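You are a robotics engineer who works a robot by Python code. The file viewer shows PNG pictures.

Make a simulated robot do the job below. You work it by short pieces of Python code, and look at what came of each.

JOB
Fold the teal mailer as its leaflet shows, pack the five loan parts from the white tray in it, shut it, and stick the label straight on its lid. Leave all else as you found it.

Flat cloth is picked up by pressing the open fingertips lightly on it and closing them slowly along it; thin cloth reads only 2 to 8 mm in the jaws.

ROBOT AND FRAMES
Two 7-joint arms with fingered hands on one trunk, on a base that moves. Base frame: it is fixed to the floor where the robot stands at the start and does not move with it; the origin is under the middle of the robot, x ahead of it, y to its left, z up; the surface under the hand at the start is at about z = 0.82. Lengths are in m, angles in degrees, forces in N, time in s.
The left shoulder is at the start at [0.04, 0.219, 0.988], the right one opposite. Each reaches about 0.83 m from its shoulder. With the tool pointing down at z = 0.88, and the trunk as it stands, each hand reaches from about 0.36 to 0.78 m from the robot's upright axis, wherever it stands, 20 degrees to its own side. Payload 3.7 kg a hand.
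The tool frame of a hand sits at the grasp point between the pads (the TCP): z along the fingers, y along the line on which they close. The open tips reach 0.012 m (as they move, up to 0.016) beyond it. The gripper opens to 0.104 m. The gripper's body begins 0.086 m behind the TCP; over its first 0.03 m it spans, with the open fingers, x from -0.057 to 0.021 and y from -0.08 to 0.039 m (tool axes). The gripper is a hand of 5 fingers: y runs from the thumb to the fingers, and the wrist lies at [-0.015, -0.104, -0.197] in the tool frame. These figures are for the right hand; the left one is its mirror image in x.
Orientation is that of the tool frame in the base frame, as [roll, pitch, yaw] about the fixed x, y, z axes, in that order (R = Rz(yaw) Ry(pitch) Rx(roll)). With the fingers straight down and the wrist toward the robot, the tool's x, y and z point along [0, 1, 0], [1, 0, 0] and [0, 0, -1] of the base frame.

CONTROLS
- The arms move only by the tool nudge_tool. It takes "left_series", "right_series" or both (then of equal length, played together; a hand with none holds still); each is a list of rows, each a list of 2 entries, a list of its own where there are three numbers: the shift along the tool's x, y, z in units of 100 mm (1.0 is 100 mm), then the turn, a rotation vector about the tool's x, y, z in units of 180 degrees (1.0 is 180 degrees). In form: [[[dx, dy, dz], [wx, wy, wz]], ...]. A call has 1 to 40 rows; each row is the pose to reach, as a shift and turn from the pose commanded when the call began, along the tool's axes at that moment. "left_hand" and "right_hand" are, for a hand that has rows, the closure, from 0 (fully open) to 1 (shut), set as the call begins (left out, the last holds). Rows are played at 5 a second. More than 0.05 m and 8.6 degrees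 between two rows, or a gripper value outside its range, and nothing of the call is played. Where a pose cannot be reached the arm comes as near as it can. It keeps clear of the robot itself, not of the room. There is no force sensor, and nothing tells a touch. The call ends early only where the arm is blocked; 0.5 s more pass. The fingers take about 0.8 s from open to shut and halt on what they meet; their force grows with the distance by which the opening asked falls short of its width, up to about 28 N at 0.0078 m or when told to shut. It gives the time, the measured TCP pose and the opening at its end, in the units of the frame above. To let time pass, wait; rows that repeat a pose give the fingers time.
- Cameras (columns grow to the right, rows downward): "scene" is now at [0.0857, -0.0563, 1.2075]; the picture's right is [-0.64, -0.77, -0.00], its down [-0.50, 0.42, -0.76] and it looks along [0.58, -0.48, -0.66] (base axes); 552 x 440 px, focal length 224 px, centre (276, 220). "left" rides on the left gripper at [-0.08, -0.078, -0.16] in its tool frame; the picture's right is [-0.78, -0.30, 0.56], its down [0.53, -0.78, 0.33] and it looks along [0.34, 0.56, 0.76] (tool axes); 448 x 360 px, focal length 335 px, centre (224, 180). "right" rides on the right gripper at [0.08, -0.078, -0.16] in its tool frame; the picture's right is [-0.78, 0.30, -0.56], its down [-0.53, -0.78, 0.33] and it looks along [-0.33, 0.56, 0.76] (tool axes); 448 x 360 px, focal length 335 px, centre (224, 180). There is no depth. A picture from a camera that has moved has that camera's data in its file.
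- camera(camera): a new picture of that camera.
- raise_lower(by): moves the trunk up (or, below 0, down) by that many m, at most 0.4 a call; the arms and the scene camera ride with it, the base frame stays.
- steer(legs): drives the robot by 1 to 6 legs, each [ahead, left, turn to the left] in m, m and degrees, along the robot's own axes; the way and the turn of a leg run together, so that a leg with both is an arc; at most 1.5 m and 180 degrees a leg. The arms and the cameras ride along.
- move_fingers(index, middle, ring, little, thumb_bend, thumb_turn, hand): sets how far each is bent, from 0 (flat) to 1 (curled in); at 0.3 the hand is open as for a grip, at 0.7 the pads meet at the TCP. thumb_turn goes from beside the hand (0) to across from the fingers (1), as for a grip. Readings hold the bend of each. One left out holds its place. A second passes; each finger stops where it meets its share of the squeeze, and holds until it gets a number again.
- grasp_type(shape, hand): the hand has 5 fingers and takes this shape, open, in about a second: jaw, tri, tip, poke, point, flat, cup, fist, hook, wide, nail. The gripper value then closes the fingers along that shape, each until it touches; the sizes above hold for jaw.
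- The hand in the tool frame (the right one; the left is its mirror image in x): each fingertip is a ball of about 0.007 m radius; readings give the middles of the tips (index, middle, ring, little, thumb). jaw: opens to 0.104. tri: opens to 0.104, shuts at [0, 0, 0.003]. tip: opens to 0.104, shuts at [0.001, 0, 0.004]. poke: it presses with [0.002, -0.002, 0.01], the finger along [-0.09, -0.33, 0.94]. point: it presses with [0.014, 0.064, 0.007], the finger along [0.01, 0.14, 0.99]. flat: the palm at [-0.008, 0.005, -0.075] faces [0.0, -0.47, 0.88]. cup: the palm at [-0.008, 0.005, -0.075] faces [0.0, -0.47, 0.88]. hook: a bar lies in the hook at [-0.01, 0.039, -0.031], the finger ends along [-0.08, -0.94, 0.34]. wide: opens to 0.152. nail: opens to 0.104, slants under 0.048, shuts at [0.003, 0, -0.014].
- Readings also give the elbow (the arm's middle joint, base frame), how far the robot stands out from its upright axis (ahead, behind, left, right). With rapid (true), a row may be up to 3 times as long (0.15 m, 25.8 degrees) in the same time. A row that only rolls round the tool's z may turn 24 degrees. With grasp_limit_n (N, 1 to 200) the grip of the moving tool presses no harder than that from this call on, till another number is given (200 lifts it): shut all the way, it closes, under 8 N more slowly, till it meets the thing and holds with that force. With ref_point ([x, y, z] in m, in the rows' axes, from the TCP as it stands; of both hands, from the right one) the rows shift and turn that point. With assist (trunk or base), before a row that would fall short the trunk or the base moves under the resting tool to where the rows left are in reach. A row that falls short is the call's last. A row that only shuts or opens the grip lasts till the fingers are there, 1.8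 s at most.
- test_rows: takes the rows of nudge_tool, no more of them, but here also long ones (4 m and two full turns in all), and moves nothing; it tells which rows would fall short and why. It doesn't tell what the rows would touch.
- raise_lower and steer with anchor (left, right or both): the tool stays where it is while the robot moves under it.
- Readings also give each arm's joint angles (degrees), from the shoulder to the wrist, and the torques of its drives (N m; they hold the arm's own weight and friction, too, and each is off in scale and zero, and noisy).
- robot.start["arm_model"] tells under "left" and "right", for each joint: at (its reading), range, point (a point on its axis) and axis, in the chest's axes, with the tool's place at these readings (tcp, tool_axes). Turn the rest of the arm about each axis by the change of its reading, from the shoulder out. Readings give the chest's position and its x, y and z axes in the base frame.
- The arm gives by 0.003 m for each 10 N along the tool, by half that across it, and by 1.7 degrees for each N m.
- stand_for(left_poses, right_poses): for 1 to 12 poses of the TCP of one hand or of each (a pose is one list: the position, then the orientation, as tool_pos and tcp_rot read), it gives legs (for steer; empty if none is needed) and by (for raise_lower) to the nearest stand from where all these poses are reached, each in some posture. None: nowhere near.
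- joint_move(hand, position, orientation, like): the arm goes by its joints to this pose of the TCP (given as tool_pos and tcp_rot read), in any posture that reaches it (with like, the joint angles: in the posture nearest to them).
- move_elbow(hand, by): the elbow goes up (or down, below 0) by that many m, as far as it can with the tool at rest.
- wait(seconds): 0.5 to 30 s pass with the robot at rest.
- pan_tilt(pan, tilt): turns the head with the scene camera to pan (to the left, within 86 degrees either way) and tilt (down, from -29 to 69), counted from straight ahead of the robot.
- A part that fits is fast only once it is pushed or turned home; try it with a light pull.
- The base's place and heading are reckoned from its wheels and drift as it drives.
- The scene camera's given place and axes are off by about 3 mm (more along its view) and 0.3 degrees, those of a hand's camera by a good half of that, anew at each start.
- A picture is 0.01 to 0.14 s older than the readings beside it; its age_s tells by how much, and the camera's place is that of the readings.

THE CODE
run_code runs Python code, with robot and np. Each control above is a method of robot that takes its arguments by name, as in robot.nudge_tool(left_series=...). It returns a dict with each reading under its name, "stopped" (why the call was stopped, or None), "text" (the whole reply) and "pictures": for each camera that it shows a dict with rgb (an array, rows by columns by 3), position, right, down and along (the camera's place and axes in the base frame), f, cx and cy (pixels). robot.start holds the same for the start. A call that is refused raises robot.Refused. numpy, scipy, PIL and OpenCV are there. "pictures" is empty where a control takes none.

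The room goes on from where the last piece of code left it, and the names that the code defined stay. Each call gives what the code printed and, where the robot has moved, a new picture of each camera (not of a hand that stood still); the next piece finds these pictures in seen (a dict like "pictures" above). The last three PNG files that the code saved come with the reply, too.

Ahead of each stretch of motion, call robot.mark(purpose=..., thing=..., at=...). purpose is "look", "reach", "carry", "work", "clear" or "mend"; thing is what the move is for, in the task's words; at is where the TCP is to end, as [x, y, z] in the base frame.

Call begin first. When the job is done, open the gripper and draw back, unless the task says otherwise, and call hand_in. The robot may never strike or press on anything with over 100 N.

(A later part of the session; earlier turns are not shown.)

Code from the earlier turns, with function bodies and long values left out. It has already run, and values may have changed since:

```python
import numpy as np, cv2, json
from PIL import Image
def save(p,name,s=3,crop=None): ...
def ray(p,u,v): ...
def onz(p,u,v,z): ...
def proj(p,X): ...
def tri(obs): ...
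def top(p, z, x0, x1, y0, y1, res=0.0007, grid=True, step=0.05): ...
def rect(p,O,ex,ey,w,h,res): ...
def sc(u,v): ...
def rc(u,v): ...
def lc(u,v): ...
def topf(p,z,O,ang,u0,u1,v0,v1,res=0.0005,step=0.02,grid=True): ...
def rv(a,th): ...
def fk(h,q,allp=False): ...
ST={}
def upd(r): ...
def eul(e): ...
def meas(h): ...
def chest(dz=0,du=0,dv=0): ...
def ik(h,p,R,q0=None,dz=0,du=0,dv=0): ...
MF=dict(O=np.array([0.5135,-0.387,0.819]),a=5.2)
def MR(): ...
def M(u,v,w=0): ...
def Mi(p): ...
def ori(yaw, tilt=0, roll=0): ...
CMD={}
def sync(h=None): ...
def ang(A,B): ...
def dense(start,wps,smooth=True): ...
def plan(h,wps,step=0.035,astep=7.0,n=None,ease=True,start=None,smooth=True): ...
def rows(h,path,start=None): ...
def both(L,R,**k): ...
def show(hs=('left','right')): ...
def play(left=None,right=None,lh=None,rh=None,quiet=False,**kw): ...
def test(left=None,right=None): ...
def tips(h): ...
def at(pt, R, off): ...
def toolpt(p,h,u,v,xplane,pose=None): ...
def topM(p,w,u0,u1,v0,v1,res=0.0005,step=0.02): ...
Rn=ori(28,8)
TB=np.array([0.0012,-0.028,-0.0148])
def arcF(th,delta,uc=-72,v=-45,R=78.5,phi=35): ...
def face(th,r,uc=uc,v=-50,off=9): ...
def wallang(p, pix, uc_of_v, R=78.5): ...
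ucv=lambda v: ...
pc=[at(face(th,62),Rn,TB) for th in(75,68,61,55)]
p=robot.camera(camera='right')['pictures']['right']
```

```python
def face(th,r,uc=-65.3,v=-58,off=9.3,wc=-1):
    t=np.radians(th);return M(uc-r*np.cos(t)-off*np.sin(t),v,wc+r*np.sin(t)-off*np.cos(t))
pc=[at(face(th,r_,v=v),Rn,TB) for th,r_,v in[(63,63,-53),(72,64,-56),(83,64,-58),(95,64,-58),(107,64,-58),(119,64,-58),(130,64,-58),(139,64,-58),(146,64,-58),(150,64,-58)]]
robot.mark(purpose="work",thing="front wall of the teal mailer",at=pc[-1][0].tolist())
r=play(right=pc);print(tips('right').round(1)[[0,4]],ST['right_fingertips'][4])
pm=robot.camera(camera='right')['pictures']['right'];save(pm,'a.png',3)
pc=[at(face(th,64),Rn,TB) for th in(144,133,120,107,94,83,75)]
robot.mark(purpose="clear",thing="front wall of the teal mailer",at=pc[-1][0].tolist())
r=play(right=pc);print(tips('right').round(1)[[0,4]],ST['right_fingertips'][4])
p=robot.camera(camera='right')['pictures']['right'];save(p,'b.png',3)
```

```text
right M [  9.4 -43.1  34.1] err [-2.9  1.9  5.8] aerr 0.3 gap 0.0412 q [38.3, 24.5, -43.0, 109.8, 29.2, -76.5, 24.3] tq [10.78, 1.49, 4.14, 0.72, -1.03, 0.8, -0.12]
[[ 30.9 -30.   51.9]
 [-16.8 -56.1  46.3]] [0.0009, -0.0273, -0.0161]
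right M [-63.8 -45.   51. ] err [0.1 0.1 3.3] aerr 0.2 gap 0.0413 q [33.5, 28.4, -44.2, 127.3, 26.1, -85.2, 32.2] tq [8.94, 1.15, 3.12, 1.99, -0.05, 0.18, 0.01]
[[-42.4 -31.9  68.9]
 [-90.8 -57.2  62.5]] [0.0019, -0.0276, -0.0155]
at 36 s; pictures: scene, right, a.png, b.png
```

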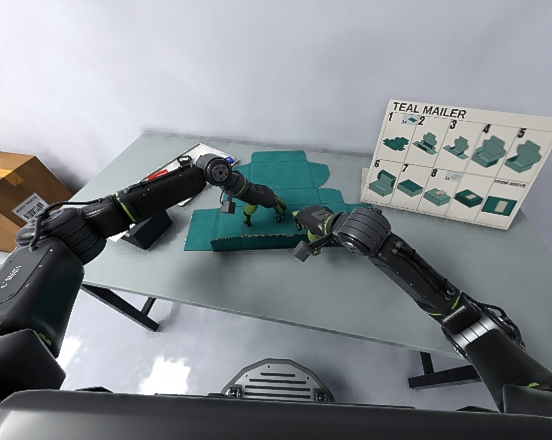

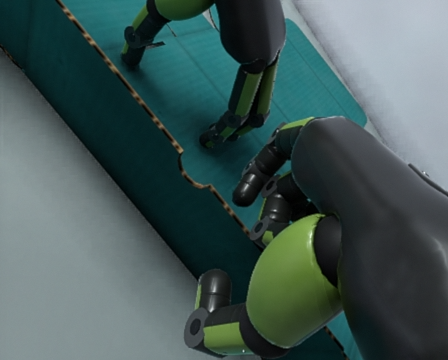

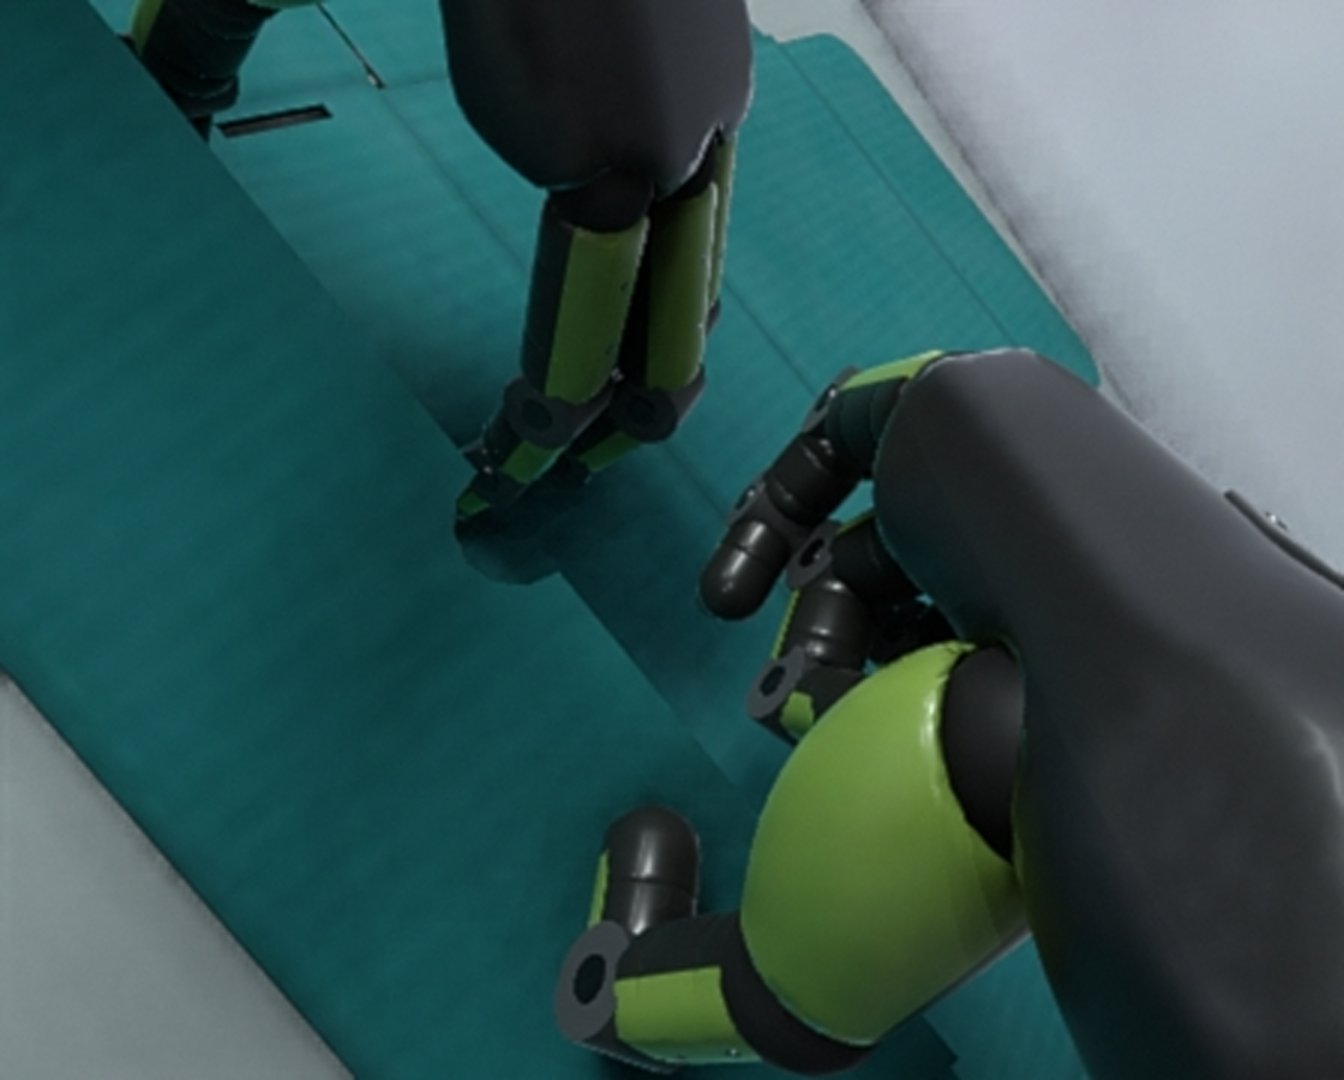

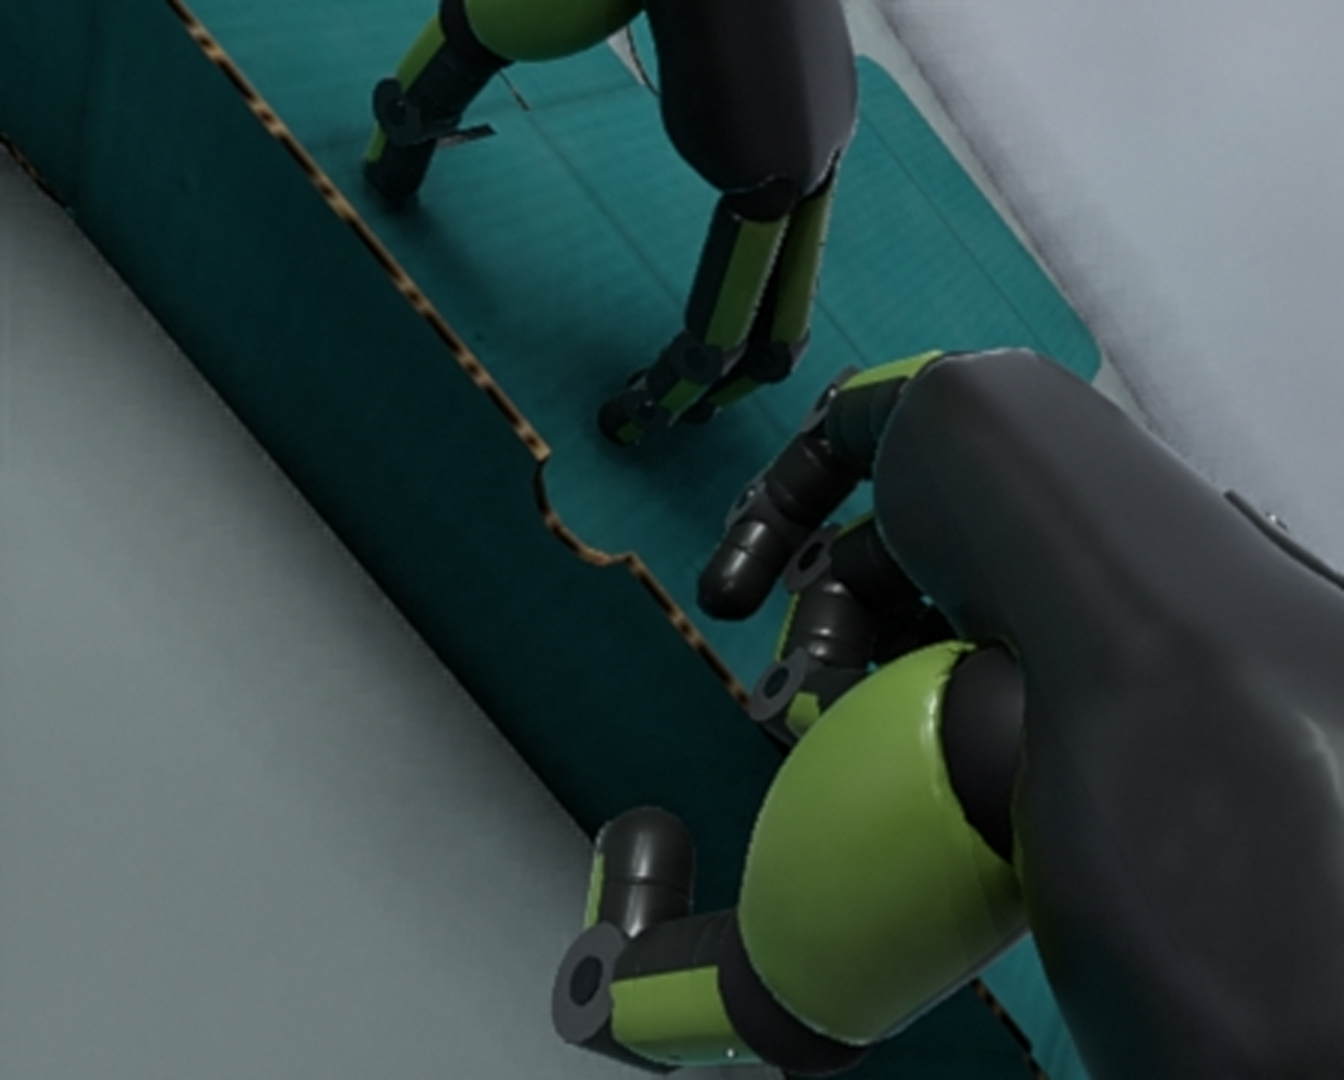

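```python
def wallang2(p,pix,uc_of_v,R=78.5):
    out=[]
    for u,v in pix:
        o,d=ray(p,u,v);o=Mi(o);d=MR().T@d
        ss=np.arange(50,600,0.2);X=o+ss[:,None]*d
        rr=np.hypot(X[:,0]-uc_of_v(X[:,1]),X[:,2]+1);i=np.where(rr<R)[0]
        out.append([(round(float(np.degrees(np.arctan2(x[2]+1,-(x[0]-uc_of_v(x[1]))))),1),x.round(0)) for x in X[[i[0],i[-1]]]] if len(i) else None)
    return out
print(wallang2(pm,[(560/3,572/3),(120/3,35/3)],ucv))
print(wallang2(p,[(543/3,455/3),(178/3,2/3),(745/3,700/3)],ucv))
print(ST['right_fingertips'])
pl=robot.camera(camera='left')['pictures']['left'];ps=robot.camera(camera='scene')['pictures']['scene']
Image.fromarray(np.hstack([topM(p,0,-120,260,-140,220),topM(pl,0,-120,260,-220,140)])).save('b.png')
Image.fromarray(topM(ps,0,-280,420,-320,360)).save('c.png')
```

```text
[None, None]
[[(86.6, array([-72.,   6.,  77.])), (-175.6, array([10., 25., -7.]))], [(84.5, array([-79., 101.,  77.])), (-172.1, array([  2., 191., -12.]))], [(88.4, array([-68., -47.,  77.])), (-178.7, array([ 14., -65.,  -3.]))]]
[[0.0016, 0.0273, -0.0142], [-0.0089, -0.0041, -0.0488], [-0.0254, -0.0077, -0.0546], [-0.0357, -0.0075, -0.062], [0.0019, -0.0276, -0.0155]]
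at 36 s; pictures: b.png, c.png
```

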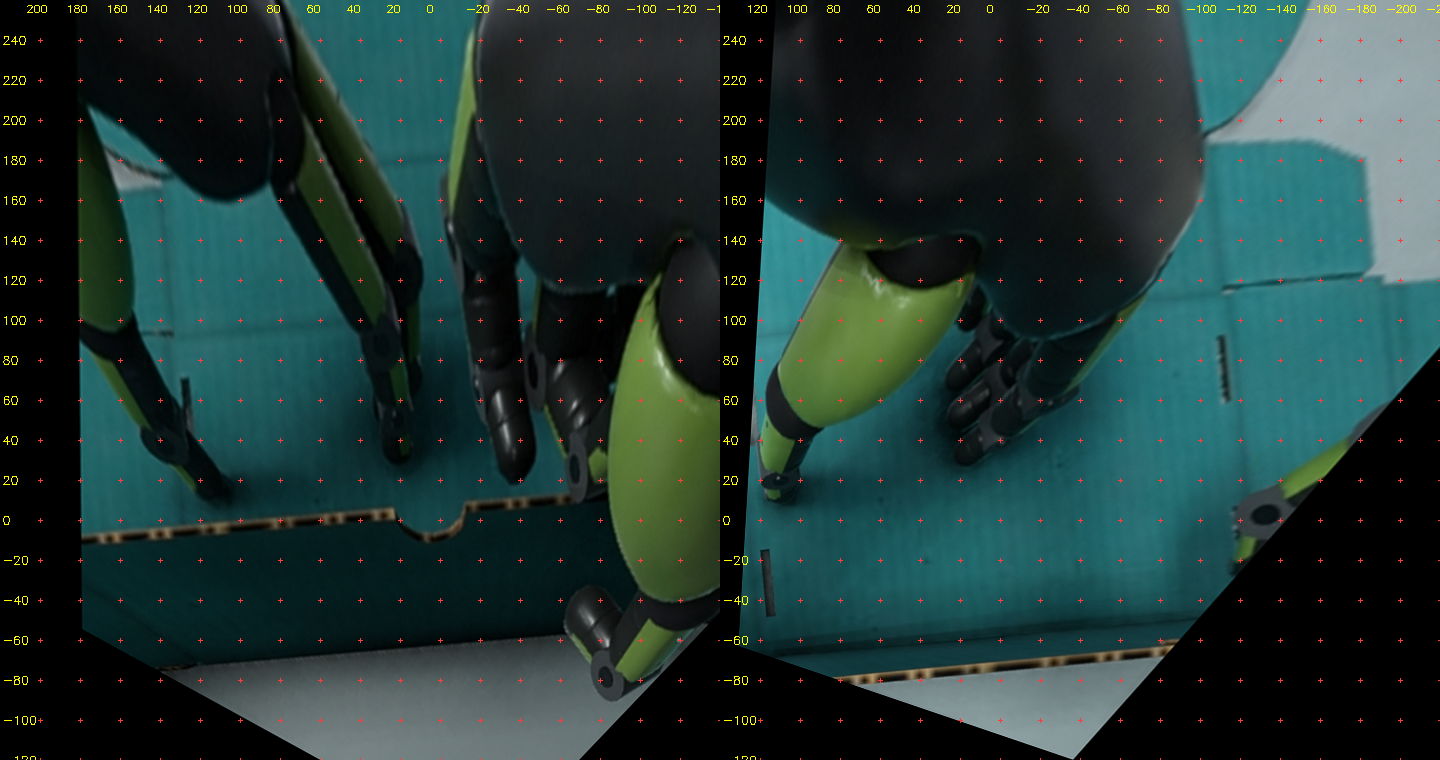

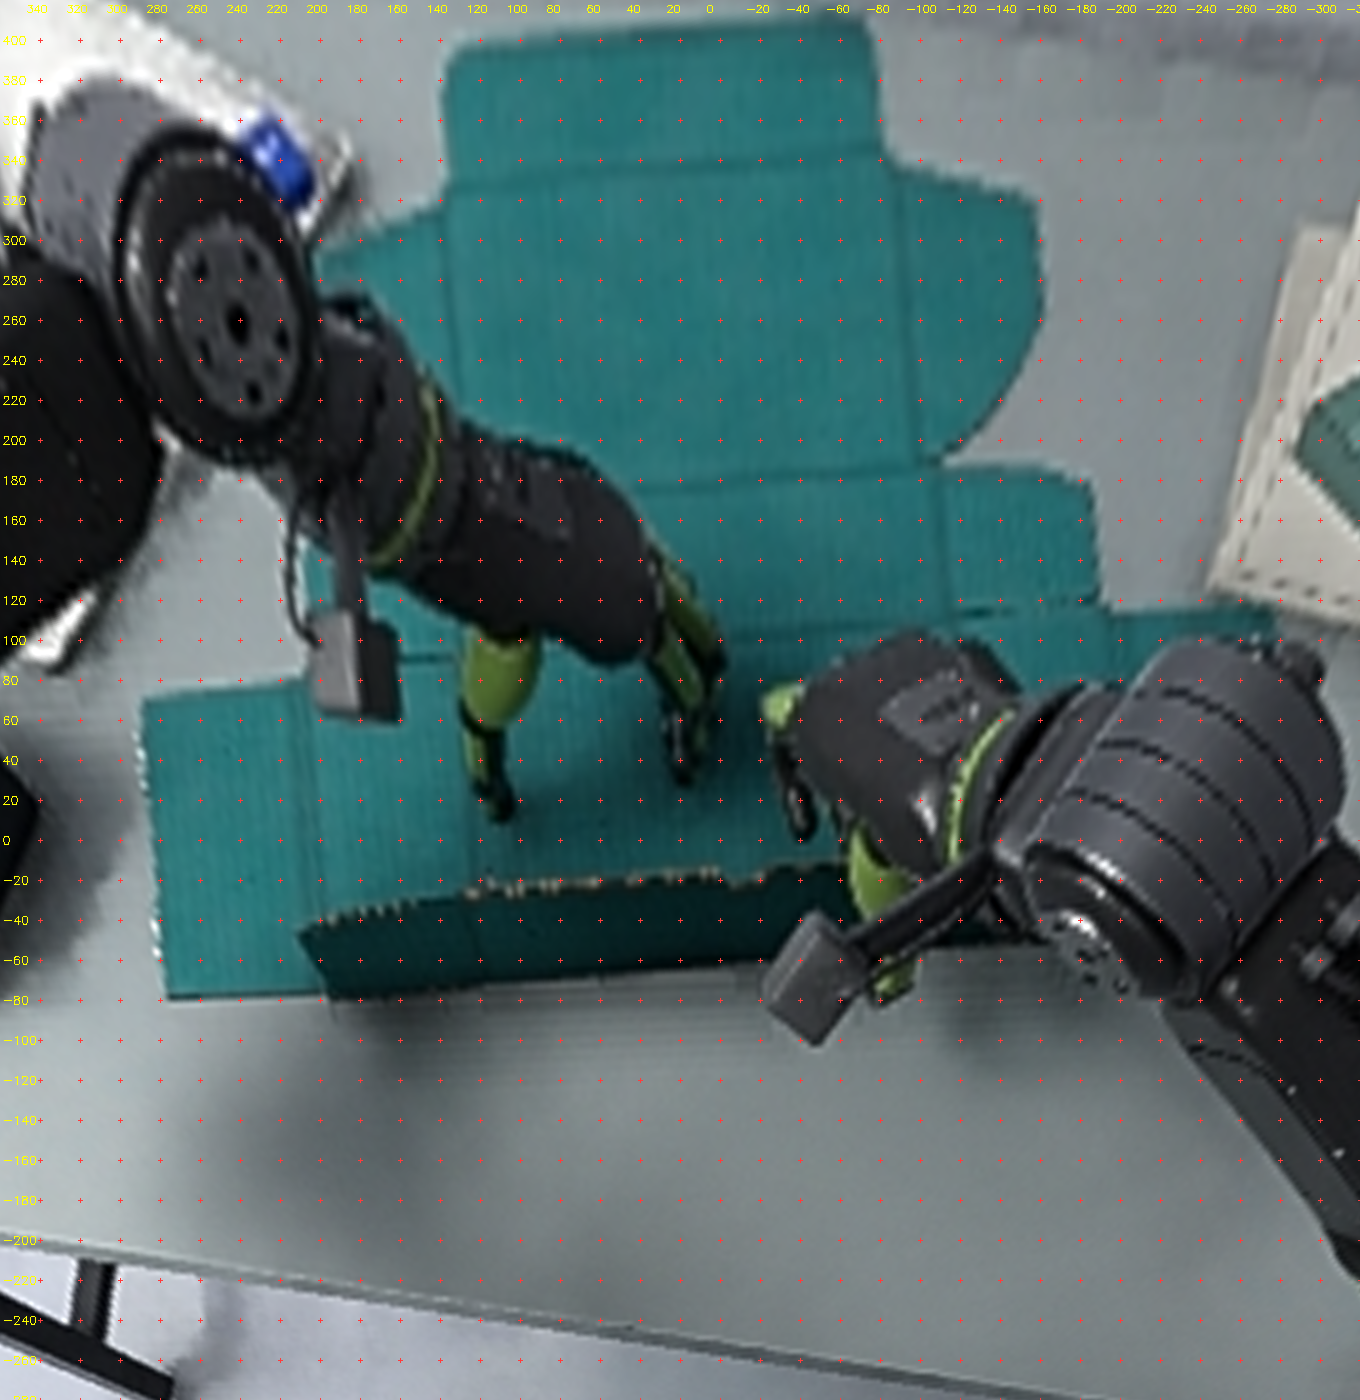

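```python
robot.mark(purpose="mend",thing="teal mailer",at=M(-28.5,38.8,6).tolist())
pl0,Rl0=CMD['left']
Lp=[CMD['left']]*2+plan('left',[(M(-30.7,40.2,Mi(pl0)[2]+1),ori(-79.5))],step=0.009)
Rp=plan('right',[(M(-66,-47,85),ori(30,8)),(M(-75,-110,120),ori(50,8)),(M(-60,-170,120),ori(70,8))],n=len(Lp))
test(Lp,Rp)
r=play(Lp,Rp,rh=0.3)
ps=robot.camera(camera='scene')['pictures']['scene'];pl=robot.camera(camera='left')['pictures']['left']
Image.fromarray(topM(ps,0,-280,420,-360,360)).save('c.png')
Image.fromarray(topM(pl,0,-160,260,-260,140)).save('b.png')
```

```text
every row is in reach
left fingertips at the last pose, as now bent (base frame): [[0.486, -0.395, 0.825], [0.503, -0.391, 0.826], [0.518, -0.388, 0.829], [0.532, -0.384, 0.843], [0.468, -0.304, 0.826]]
right fingertips at the last pose, as now bent (base frame): [[0.473, -0.536, 0.961], [0.474, -0.574, 0.991], [0.489, -0.581, 0.997], [0.499, -0.586, 1.003], [0.459, -0.589, 0.954]]
left M [-28.2  38.6  11. ] err [ 2.5 -1.6  5.3] aerr 0.7 gap 0.0746 q [66.8, 33.5, -77.6, 95.0, 84.9, -55.7, -24.5] tq [8.19, 1.32, 4.42, 3.63, 0.55, -0.44, -0.17]
right M [ -60.9 -168.7  119.3] err [-0.9  1.3 -0.7] aerr 0.2 gap 0.0725 q [39.0, 47.7, -23.3, 111.8, 88.0, -82.0, -27.6] tq [11.66, 4.39, 5.86, 1.63, 0.38, 0.79, 0.0]
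at 38 s; pictures: scene, right, left, c.png, b.png
```

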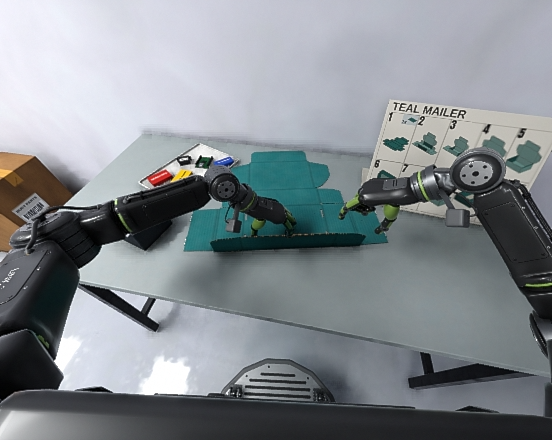

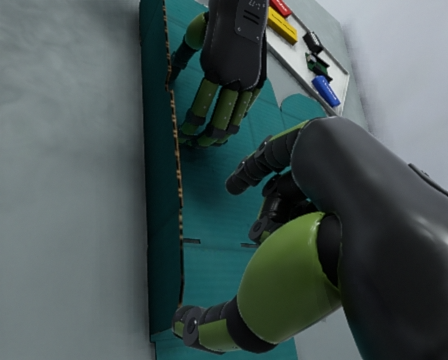

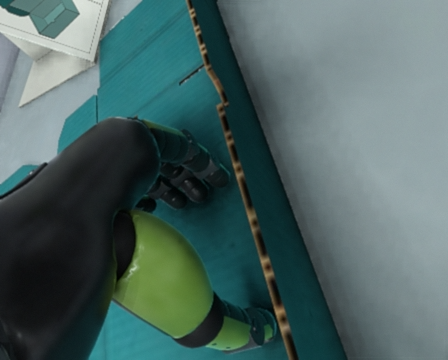

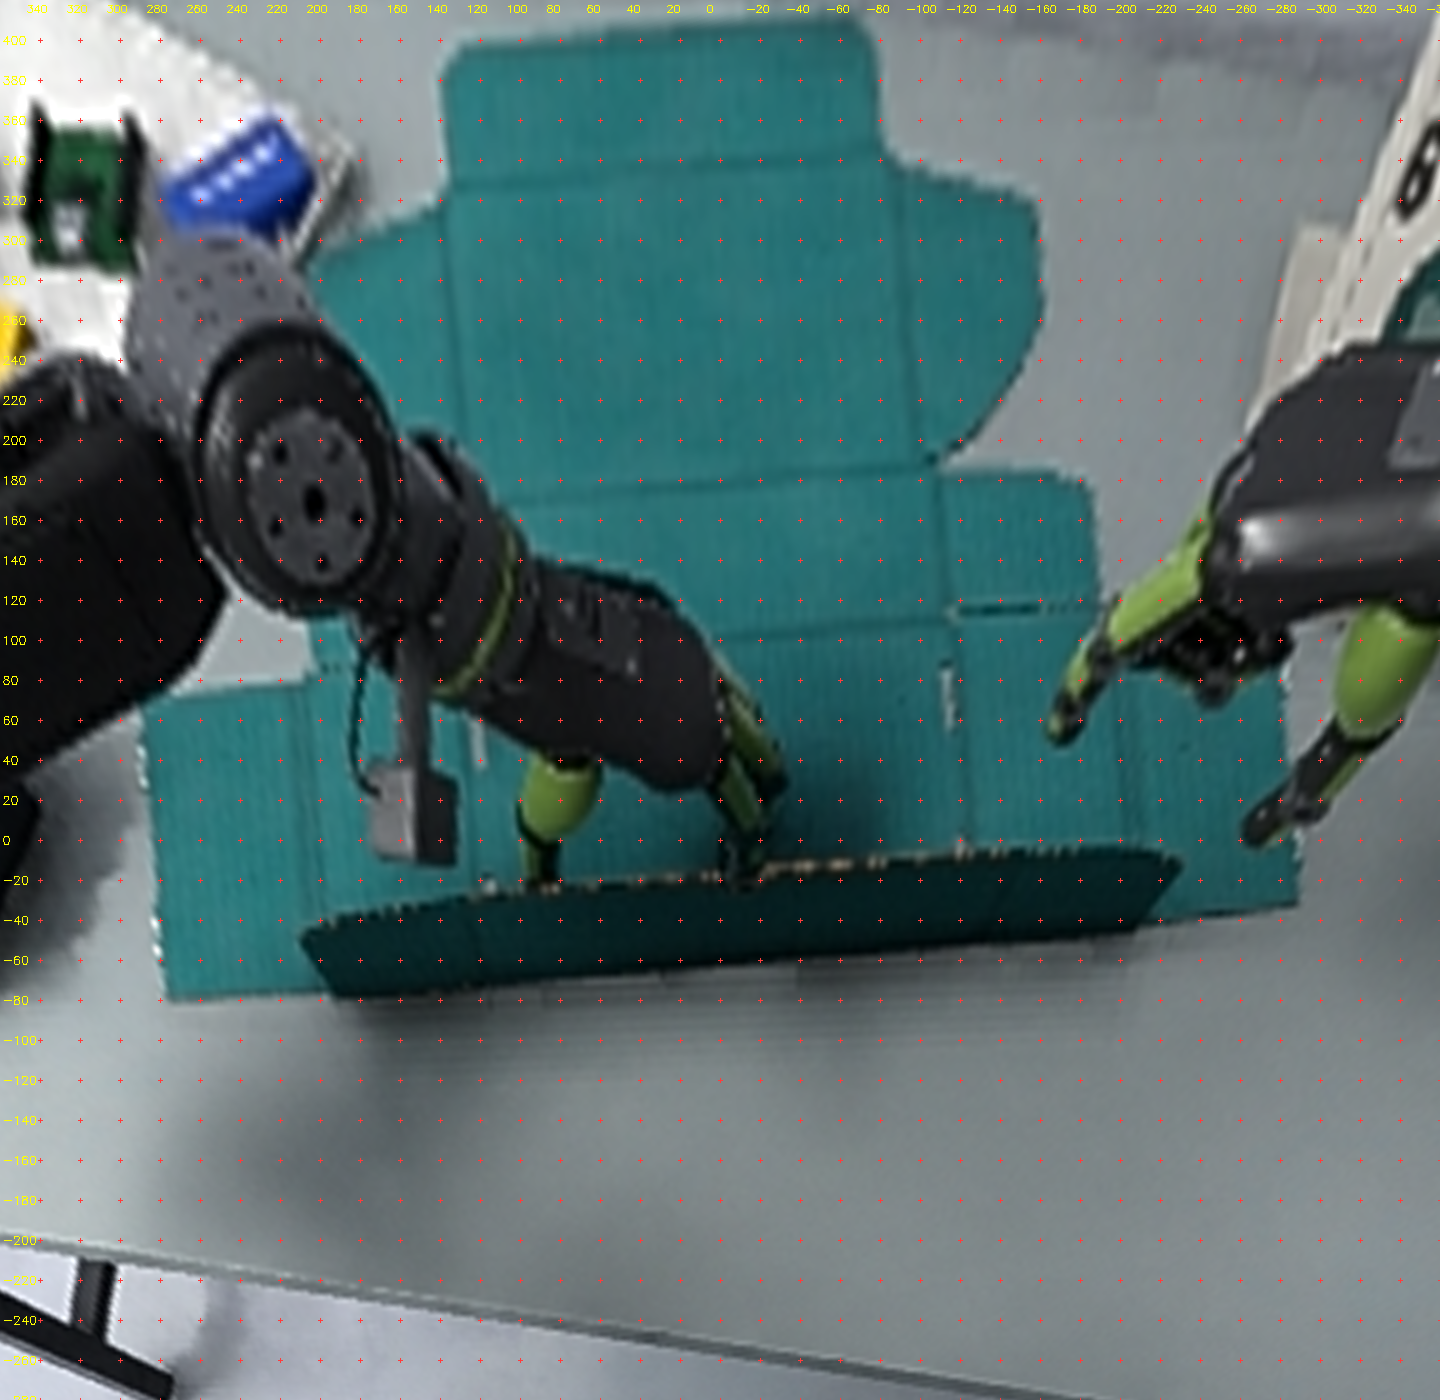

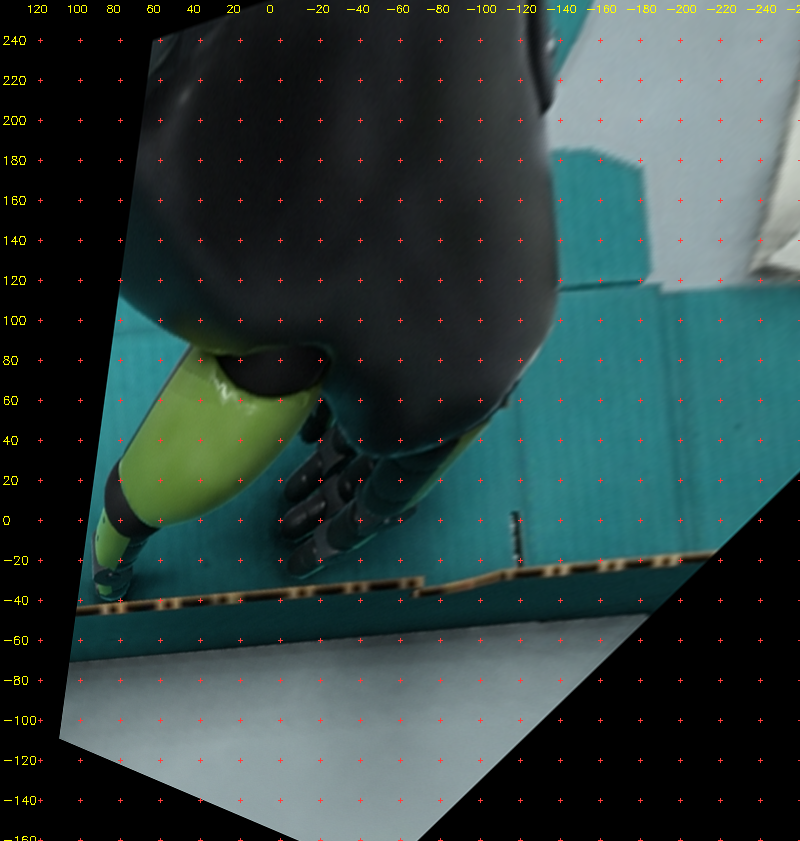

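```python
robot.mark(purpose="mend",thing="teal mailer",at=M(-104,12,14).tolist())
Lp=plan('left',[(M(-34,40,14),ori(-84)),(M(-50,38,14),ori(-87)),(M(-104,12,14),ori(-87))],step=0.011,astep=3)
test(Lp)
r=play(Lp)
ps=robot.camera(camera='scene')['pictures']['scene'];pr=robot.camera(camera='right')['pictures']['right']
Image.fromarray(topM(ps,0,-280,420,-360,360)).save('c.png')
Image.fromarray(topM(pr,0,-200,380,-260,360)).save('b.png')
```

```text
every row is in reach
left fingertips at the last pose, as now bent (base frame): [[0.409, -0.43, 0.833], [0.427, -0.428, 0.834], [0.442, -0.427, 0.837], [0.457, -0.425, 0.851], [0.404, -0.338, 0.835]]
left M [-103.5   10.    13.4] err [ 0.5 -2.  -0.6] aerr 0.1 gap 0.0759 q [66.1, 33.8, -80.3, 107.9, 80.8, -56.5, -18.2] tq [10.88, 1.59, 7.64, 3.9, 0.23, 0.73, -0.12]
at 41 s; pictures: scene, left, c.png, b.png
```

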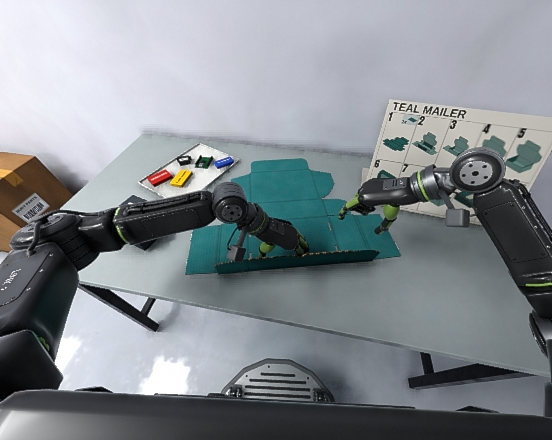

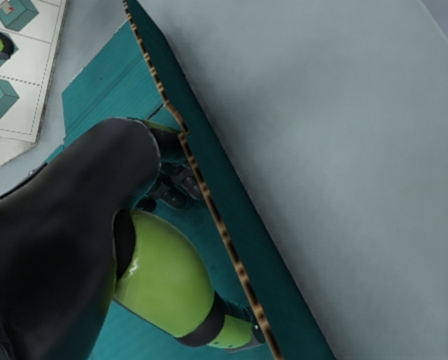

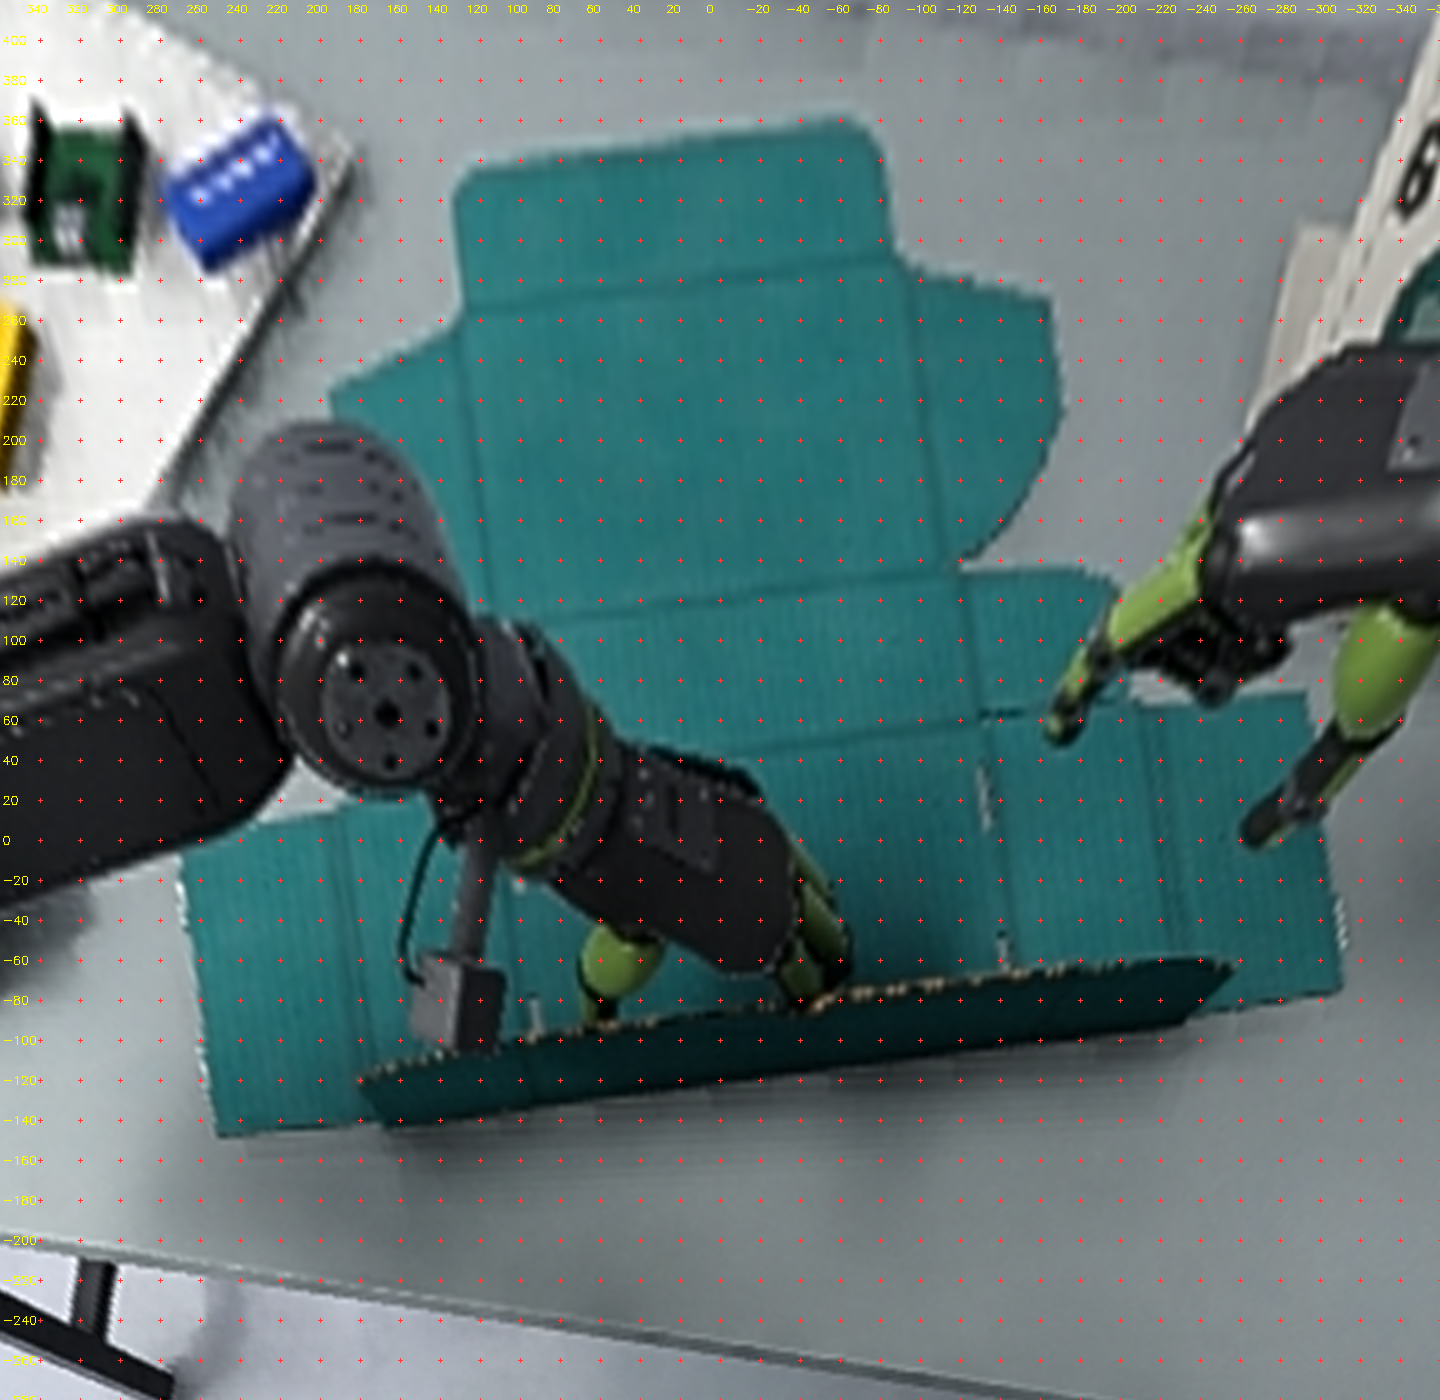

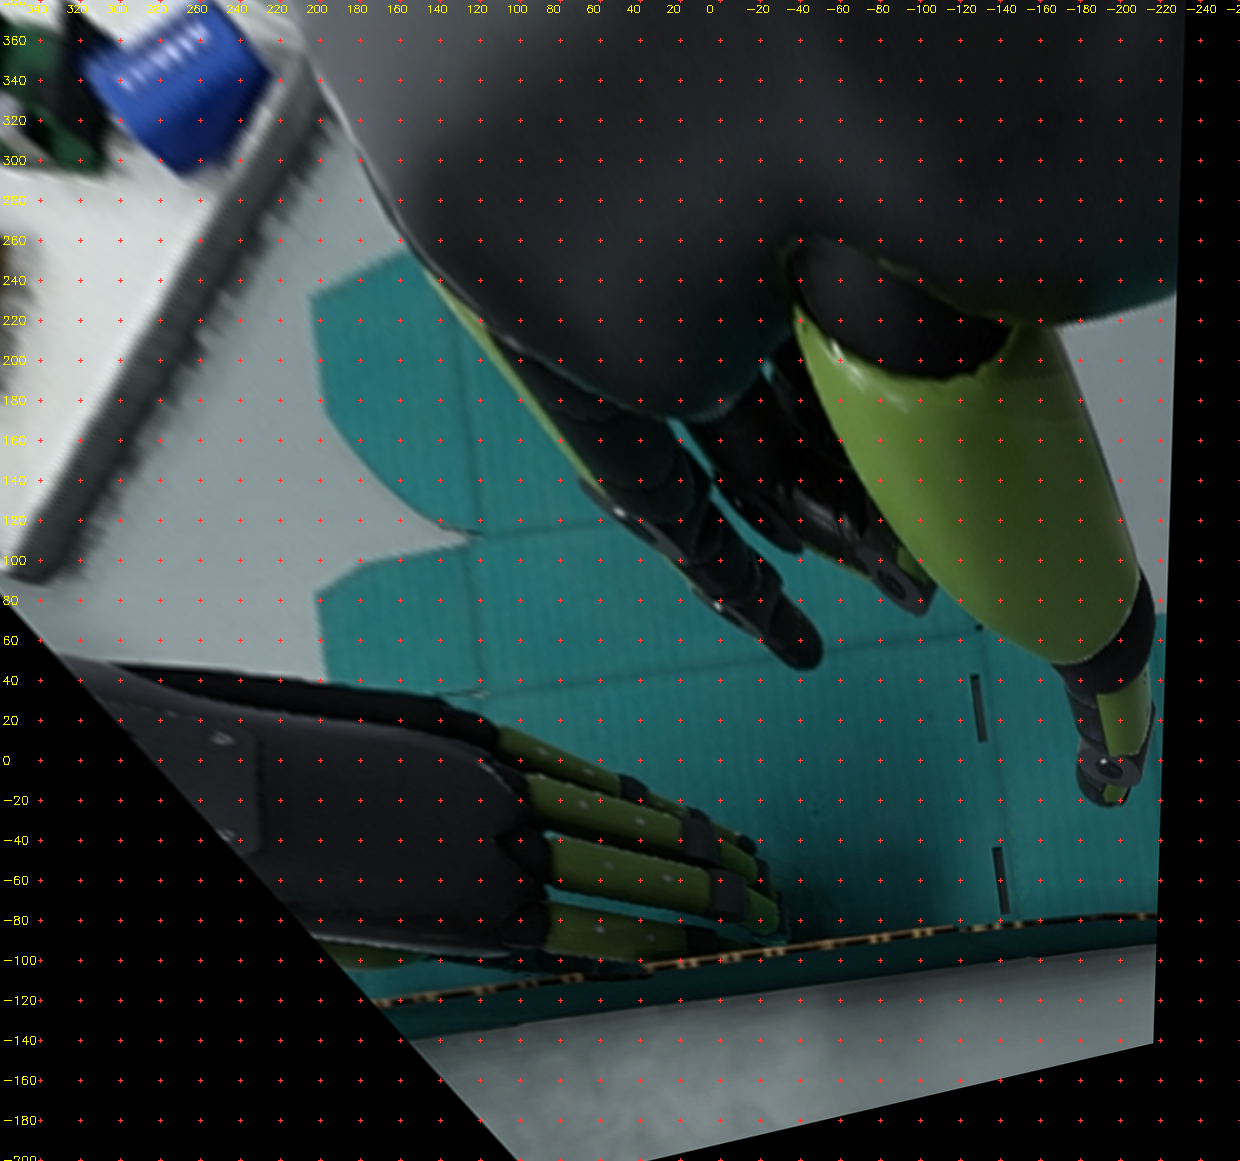

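```python
MF0=dict(O=MF['O'].copy(),a=MF['a'])
def setframe(du,dv,da):
    O=M(du,dv,0);O[2]=0.82;MF['O']=O;MF['a']=MF['a']+da
setframe(-33,-18,7.3)
def T4(R=np.eye(3),t=(0,0,0)):
    A=np.eye(4);A[:3,:3]=R;A[:3,3]=t;return A
def hinge(pt,ax,a):
    R=rv(ax,a);pt=np.array(pt,float);return T4(R,pt-R@pt)
BS=dict(F=80,B=0,eFL=0,eFR=0,eBL=0,eBR=0,sL=0,sR=0,iL=0,iR=0,lid=0,dL=0,dR=0,tuck=0)
def panels(s=None,**kw):
    s=dict(s or BS);s.update(kw);h=1.4;out={}
    def add(n,T,pts): P=np.array([[a,b,h,1] for a,b in pts]);out[n]=(P@T.T)[:,:3]
    I=np.eye(4);add('base',I,[(-81.5,124),(81.5,124),(81.5,-124),(-81.5,-124)])
    TF=hinge((-81.5,0,h),(0,1,0),s['F']);add('F',TF,[(-81.5,121),(-160,121),(-160,-121),(-81.5,-121)])
    TB_=hinge((81.5,0,h),(0,-1,0),s['B']);add('B',TB_,[(81.5,121),(160,121),(160,-121),(81.5,-121)])
    TL=TB_@hinge((160,0,h),(0,-1,0),s['lid']);add('lid',TL,[(160,113),(319,113),(319,-113),(160,-113)])
    add('tuck',TL@hinge((319,0,h),(0,-1,0),s['tuck']),[(319,108),(376,108),(386,104),(390,94),(390,-94),(386,-104),(376,-108),(319,-108)])
    for n,g in(('L',1),('R',-1)):
        ear=[(85,121),(158,121),(155,170),(142,198),(88,198),(85,195)]
        add('eF'+n,TF@hinge((0,121*g,h),(g,0,0),s['eF'+n]),[(-a,b*g) for a,b in ear])
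        add('eB'+n,TB_@hinge((0,121*g,h),(g,0,0),s['eB'+n]),[(a,b*g) for a,b in ear])
        add('d'+n,TL@hinge((0,113*g,h),(g,0,0),s['d'+n]),[(a,b*g) for a,b in[(162,113),(312,113),(289,182),(228,182),(198,164),(176,143)]])
        TS=hinge((0,124*g,h),(g,0,0),s['s'+n]);add('s'+n,TS,[(83,124*g),(83,202*g),(-83,202*g),(-83,124*g)])
        T1=TS@hinge((0,202*g,h),(g,0,0),s['i'+n]/2);T2=T1@hinge((0,209*g,h),(g,0,0),s['i'+n]/2)
        add('i'+n,T2,[(79,209*g),(75.5,285*g),(-75.5,285*g),(-79,209*g)])
    return out
def W(P): return MF['O']+(np.asarray(P)/1000.)@MR().T
def overlay(p,s=3,crop=None,gamma=0.75,pts=None,**kw):
    x0,y0,x1,y1=crop or(0,0,p['rgb'].shape[1],p['rgb'].shape[0])
    im=cv2.resize(np.ascontiguousarray(p['rgb'][y0:y1,x0:x1]),None,fx=s,fy=s,interpolation=cv2.INTER_CUBIC)
    im=(255*(im/255.)**gamma).astype(np.uint8)
    for n,P in panels(**kw).items():
        for i in range(len(P)):
            seg=W(np.linspace(P[i],P[(i+1)%len(P)],12));ok=(seg-p['position'])@p['along']>0.02
            uv=(proj(p,seg)-[x0,y0])*s
            for k in range(11):
                if ok[k] and ok[k+1] and np.abs(uv[k:k+2]).max()<1e4: cv2.line(im,tuple(np.round(uv[k]).astype(int).tolist()),tuple(np.round(uv[k+1]).astype(int).tolist()),(255,80,80),1,cv2.LINE_AA)
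    for q in(pts if pts is not None else []):
        uv=(proj(p,W(q))-[x0,y0])*s;cv2.circle(im,tuple(np.round(uv).astype(int).tolist()),4,(255,255,0),1)
    return im
def pics(cs=('scene','left','right')): return {c:robot.camera(camera=c)['pictures'][c] for c in cs}
def sv(im,n): Image.fromarray(im).save(n)
PP=pics()
sv(overlay(PP['scene'],6,(170,130,420,300)),'a.png');sv(overlay(PP['right']),'b.png');sv(overlay(PP['left']),'c.png')
```

```text
at 41 s; pictures: a.png, b.png, c.png
```

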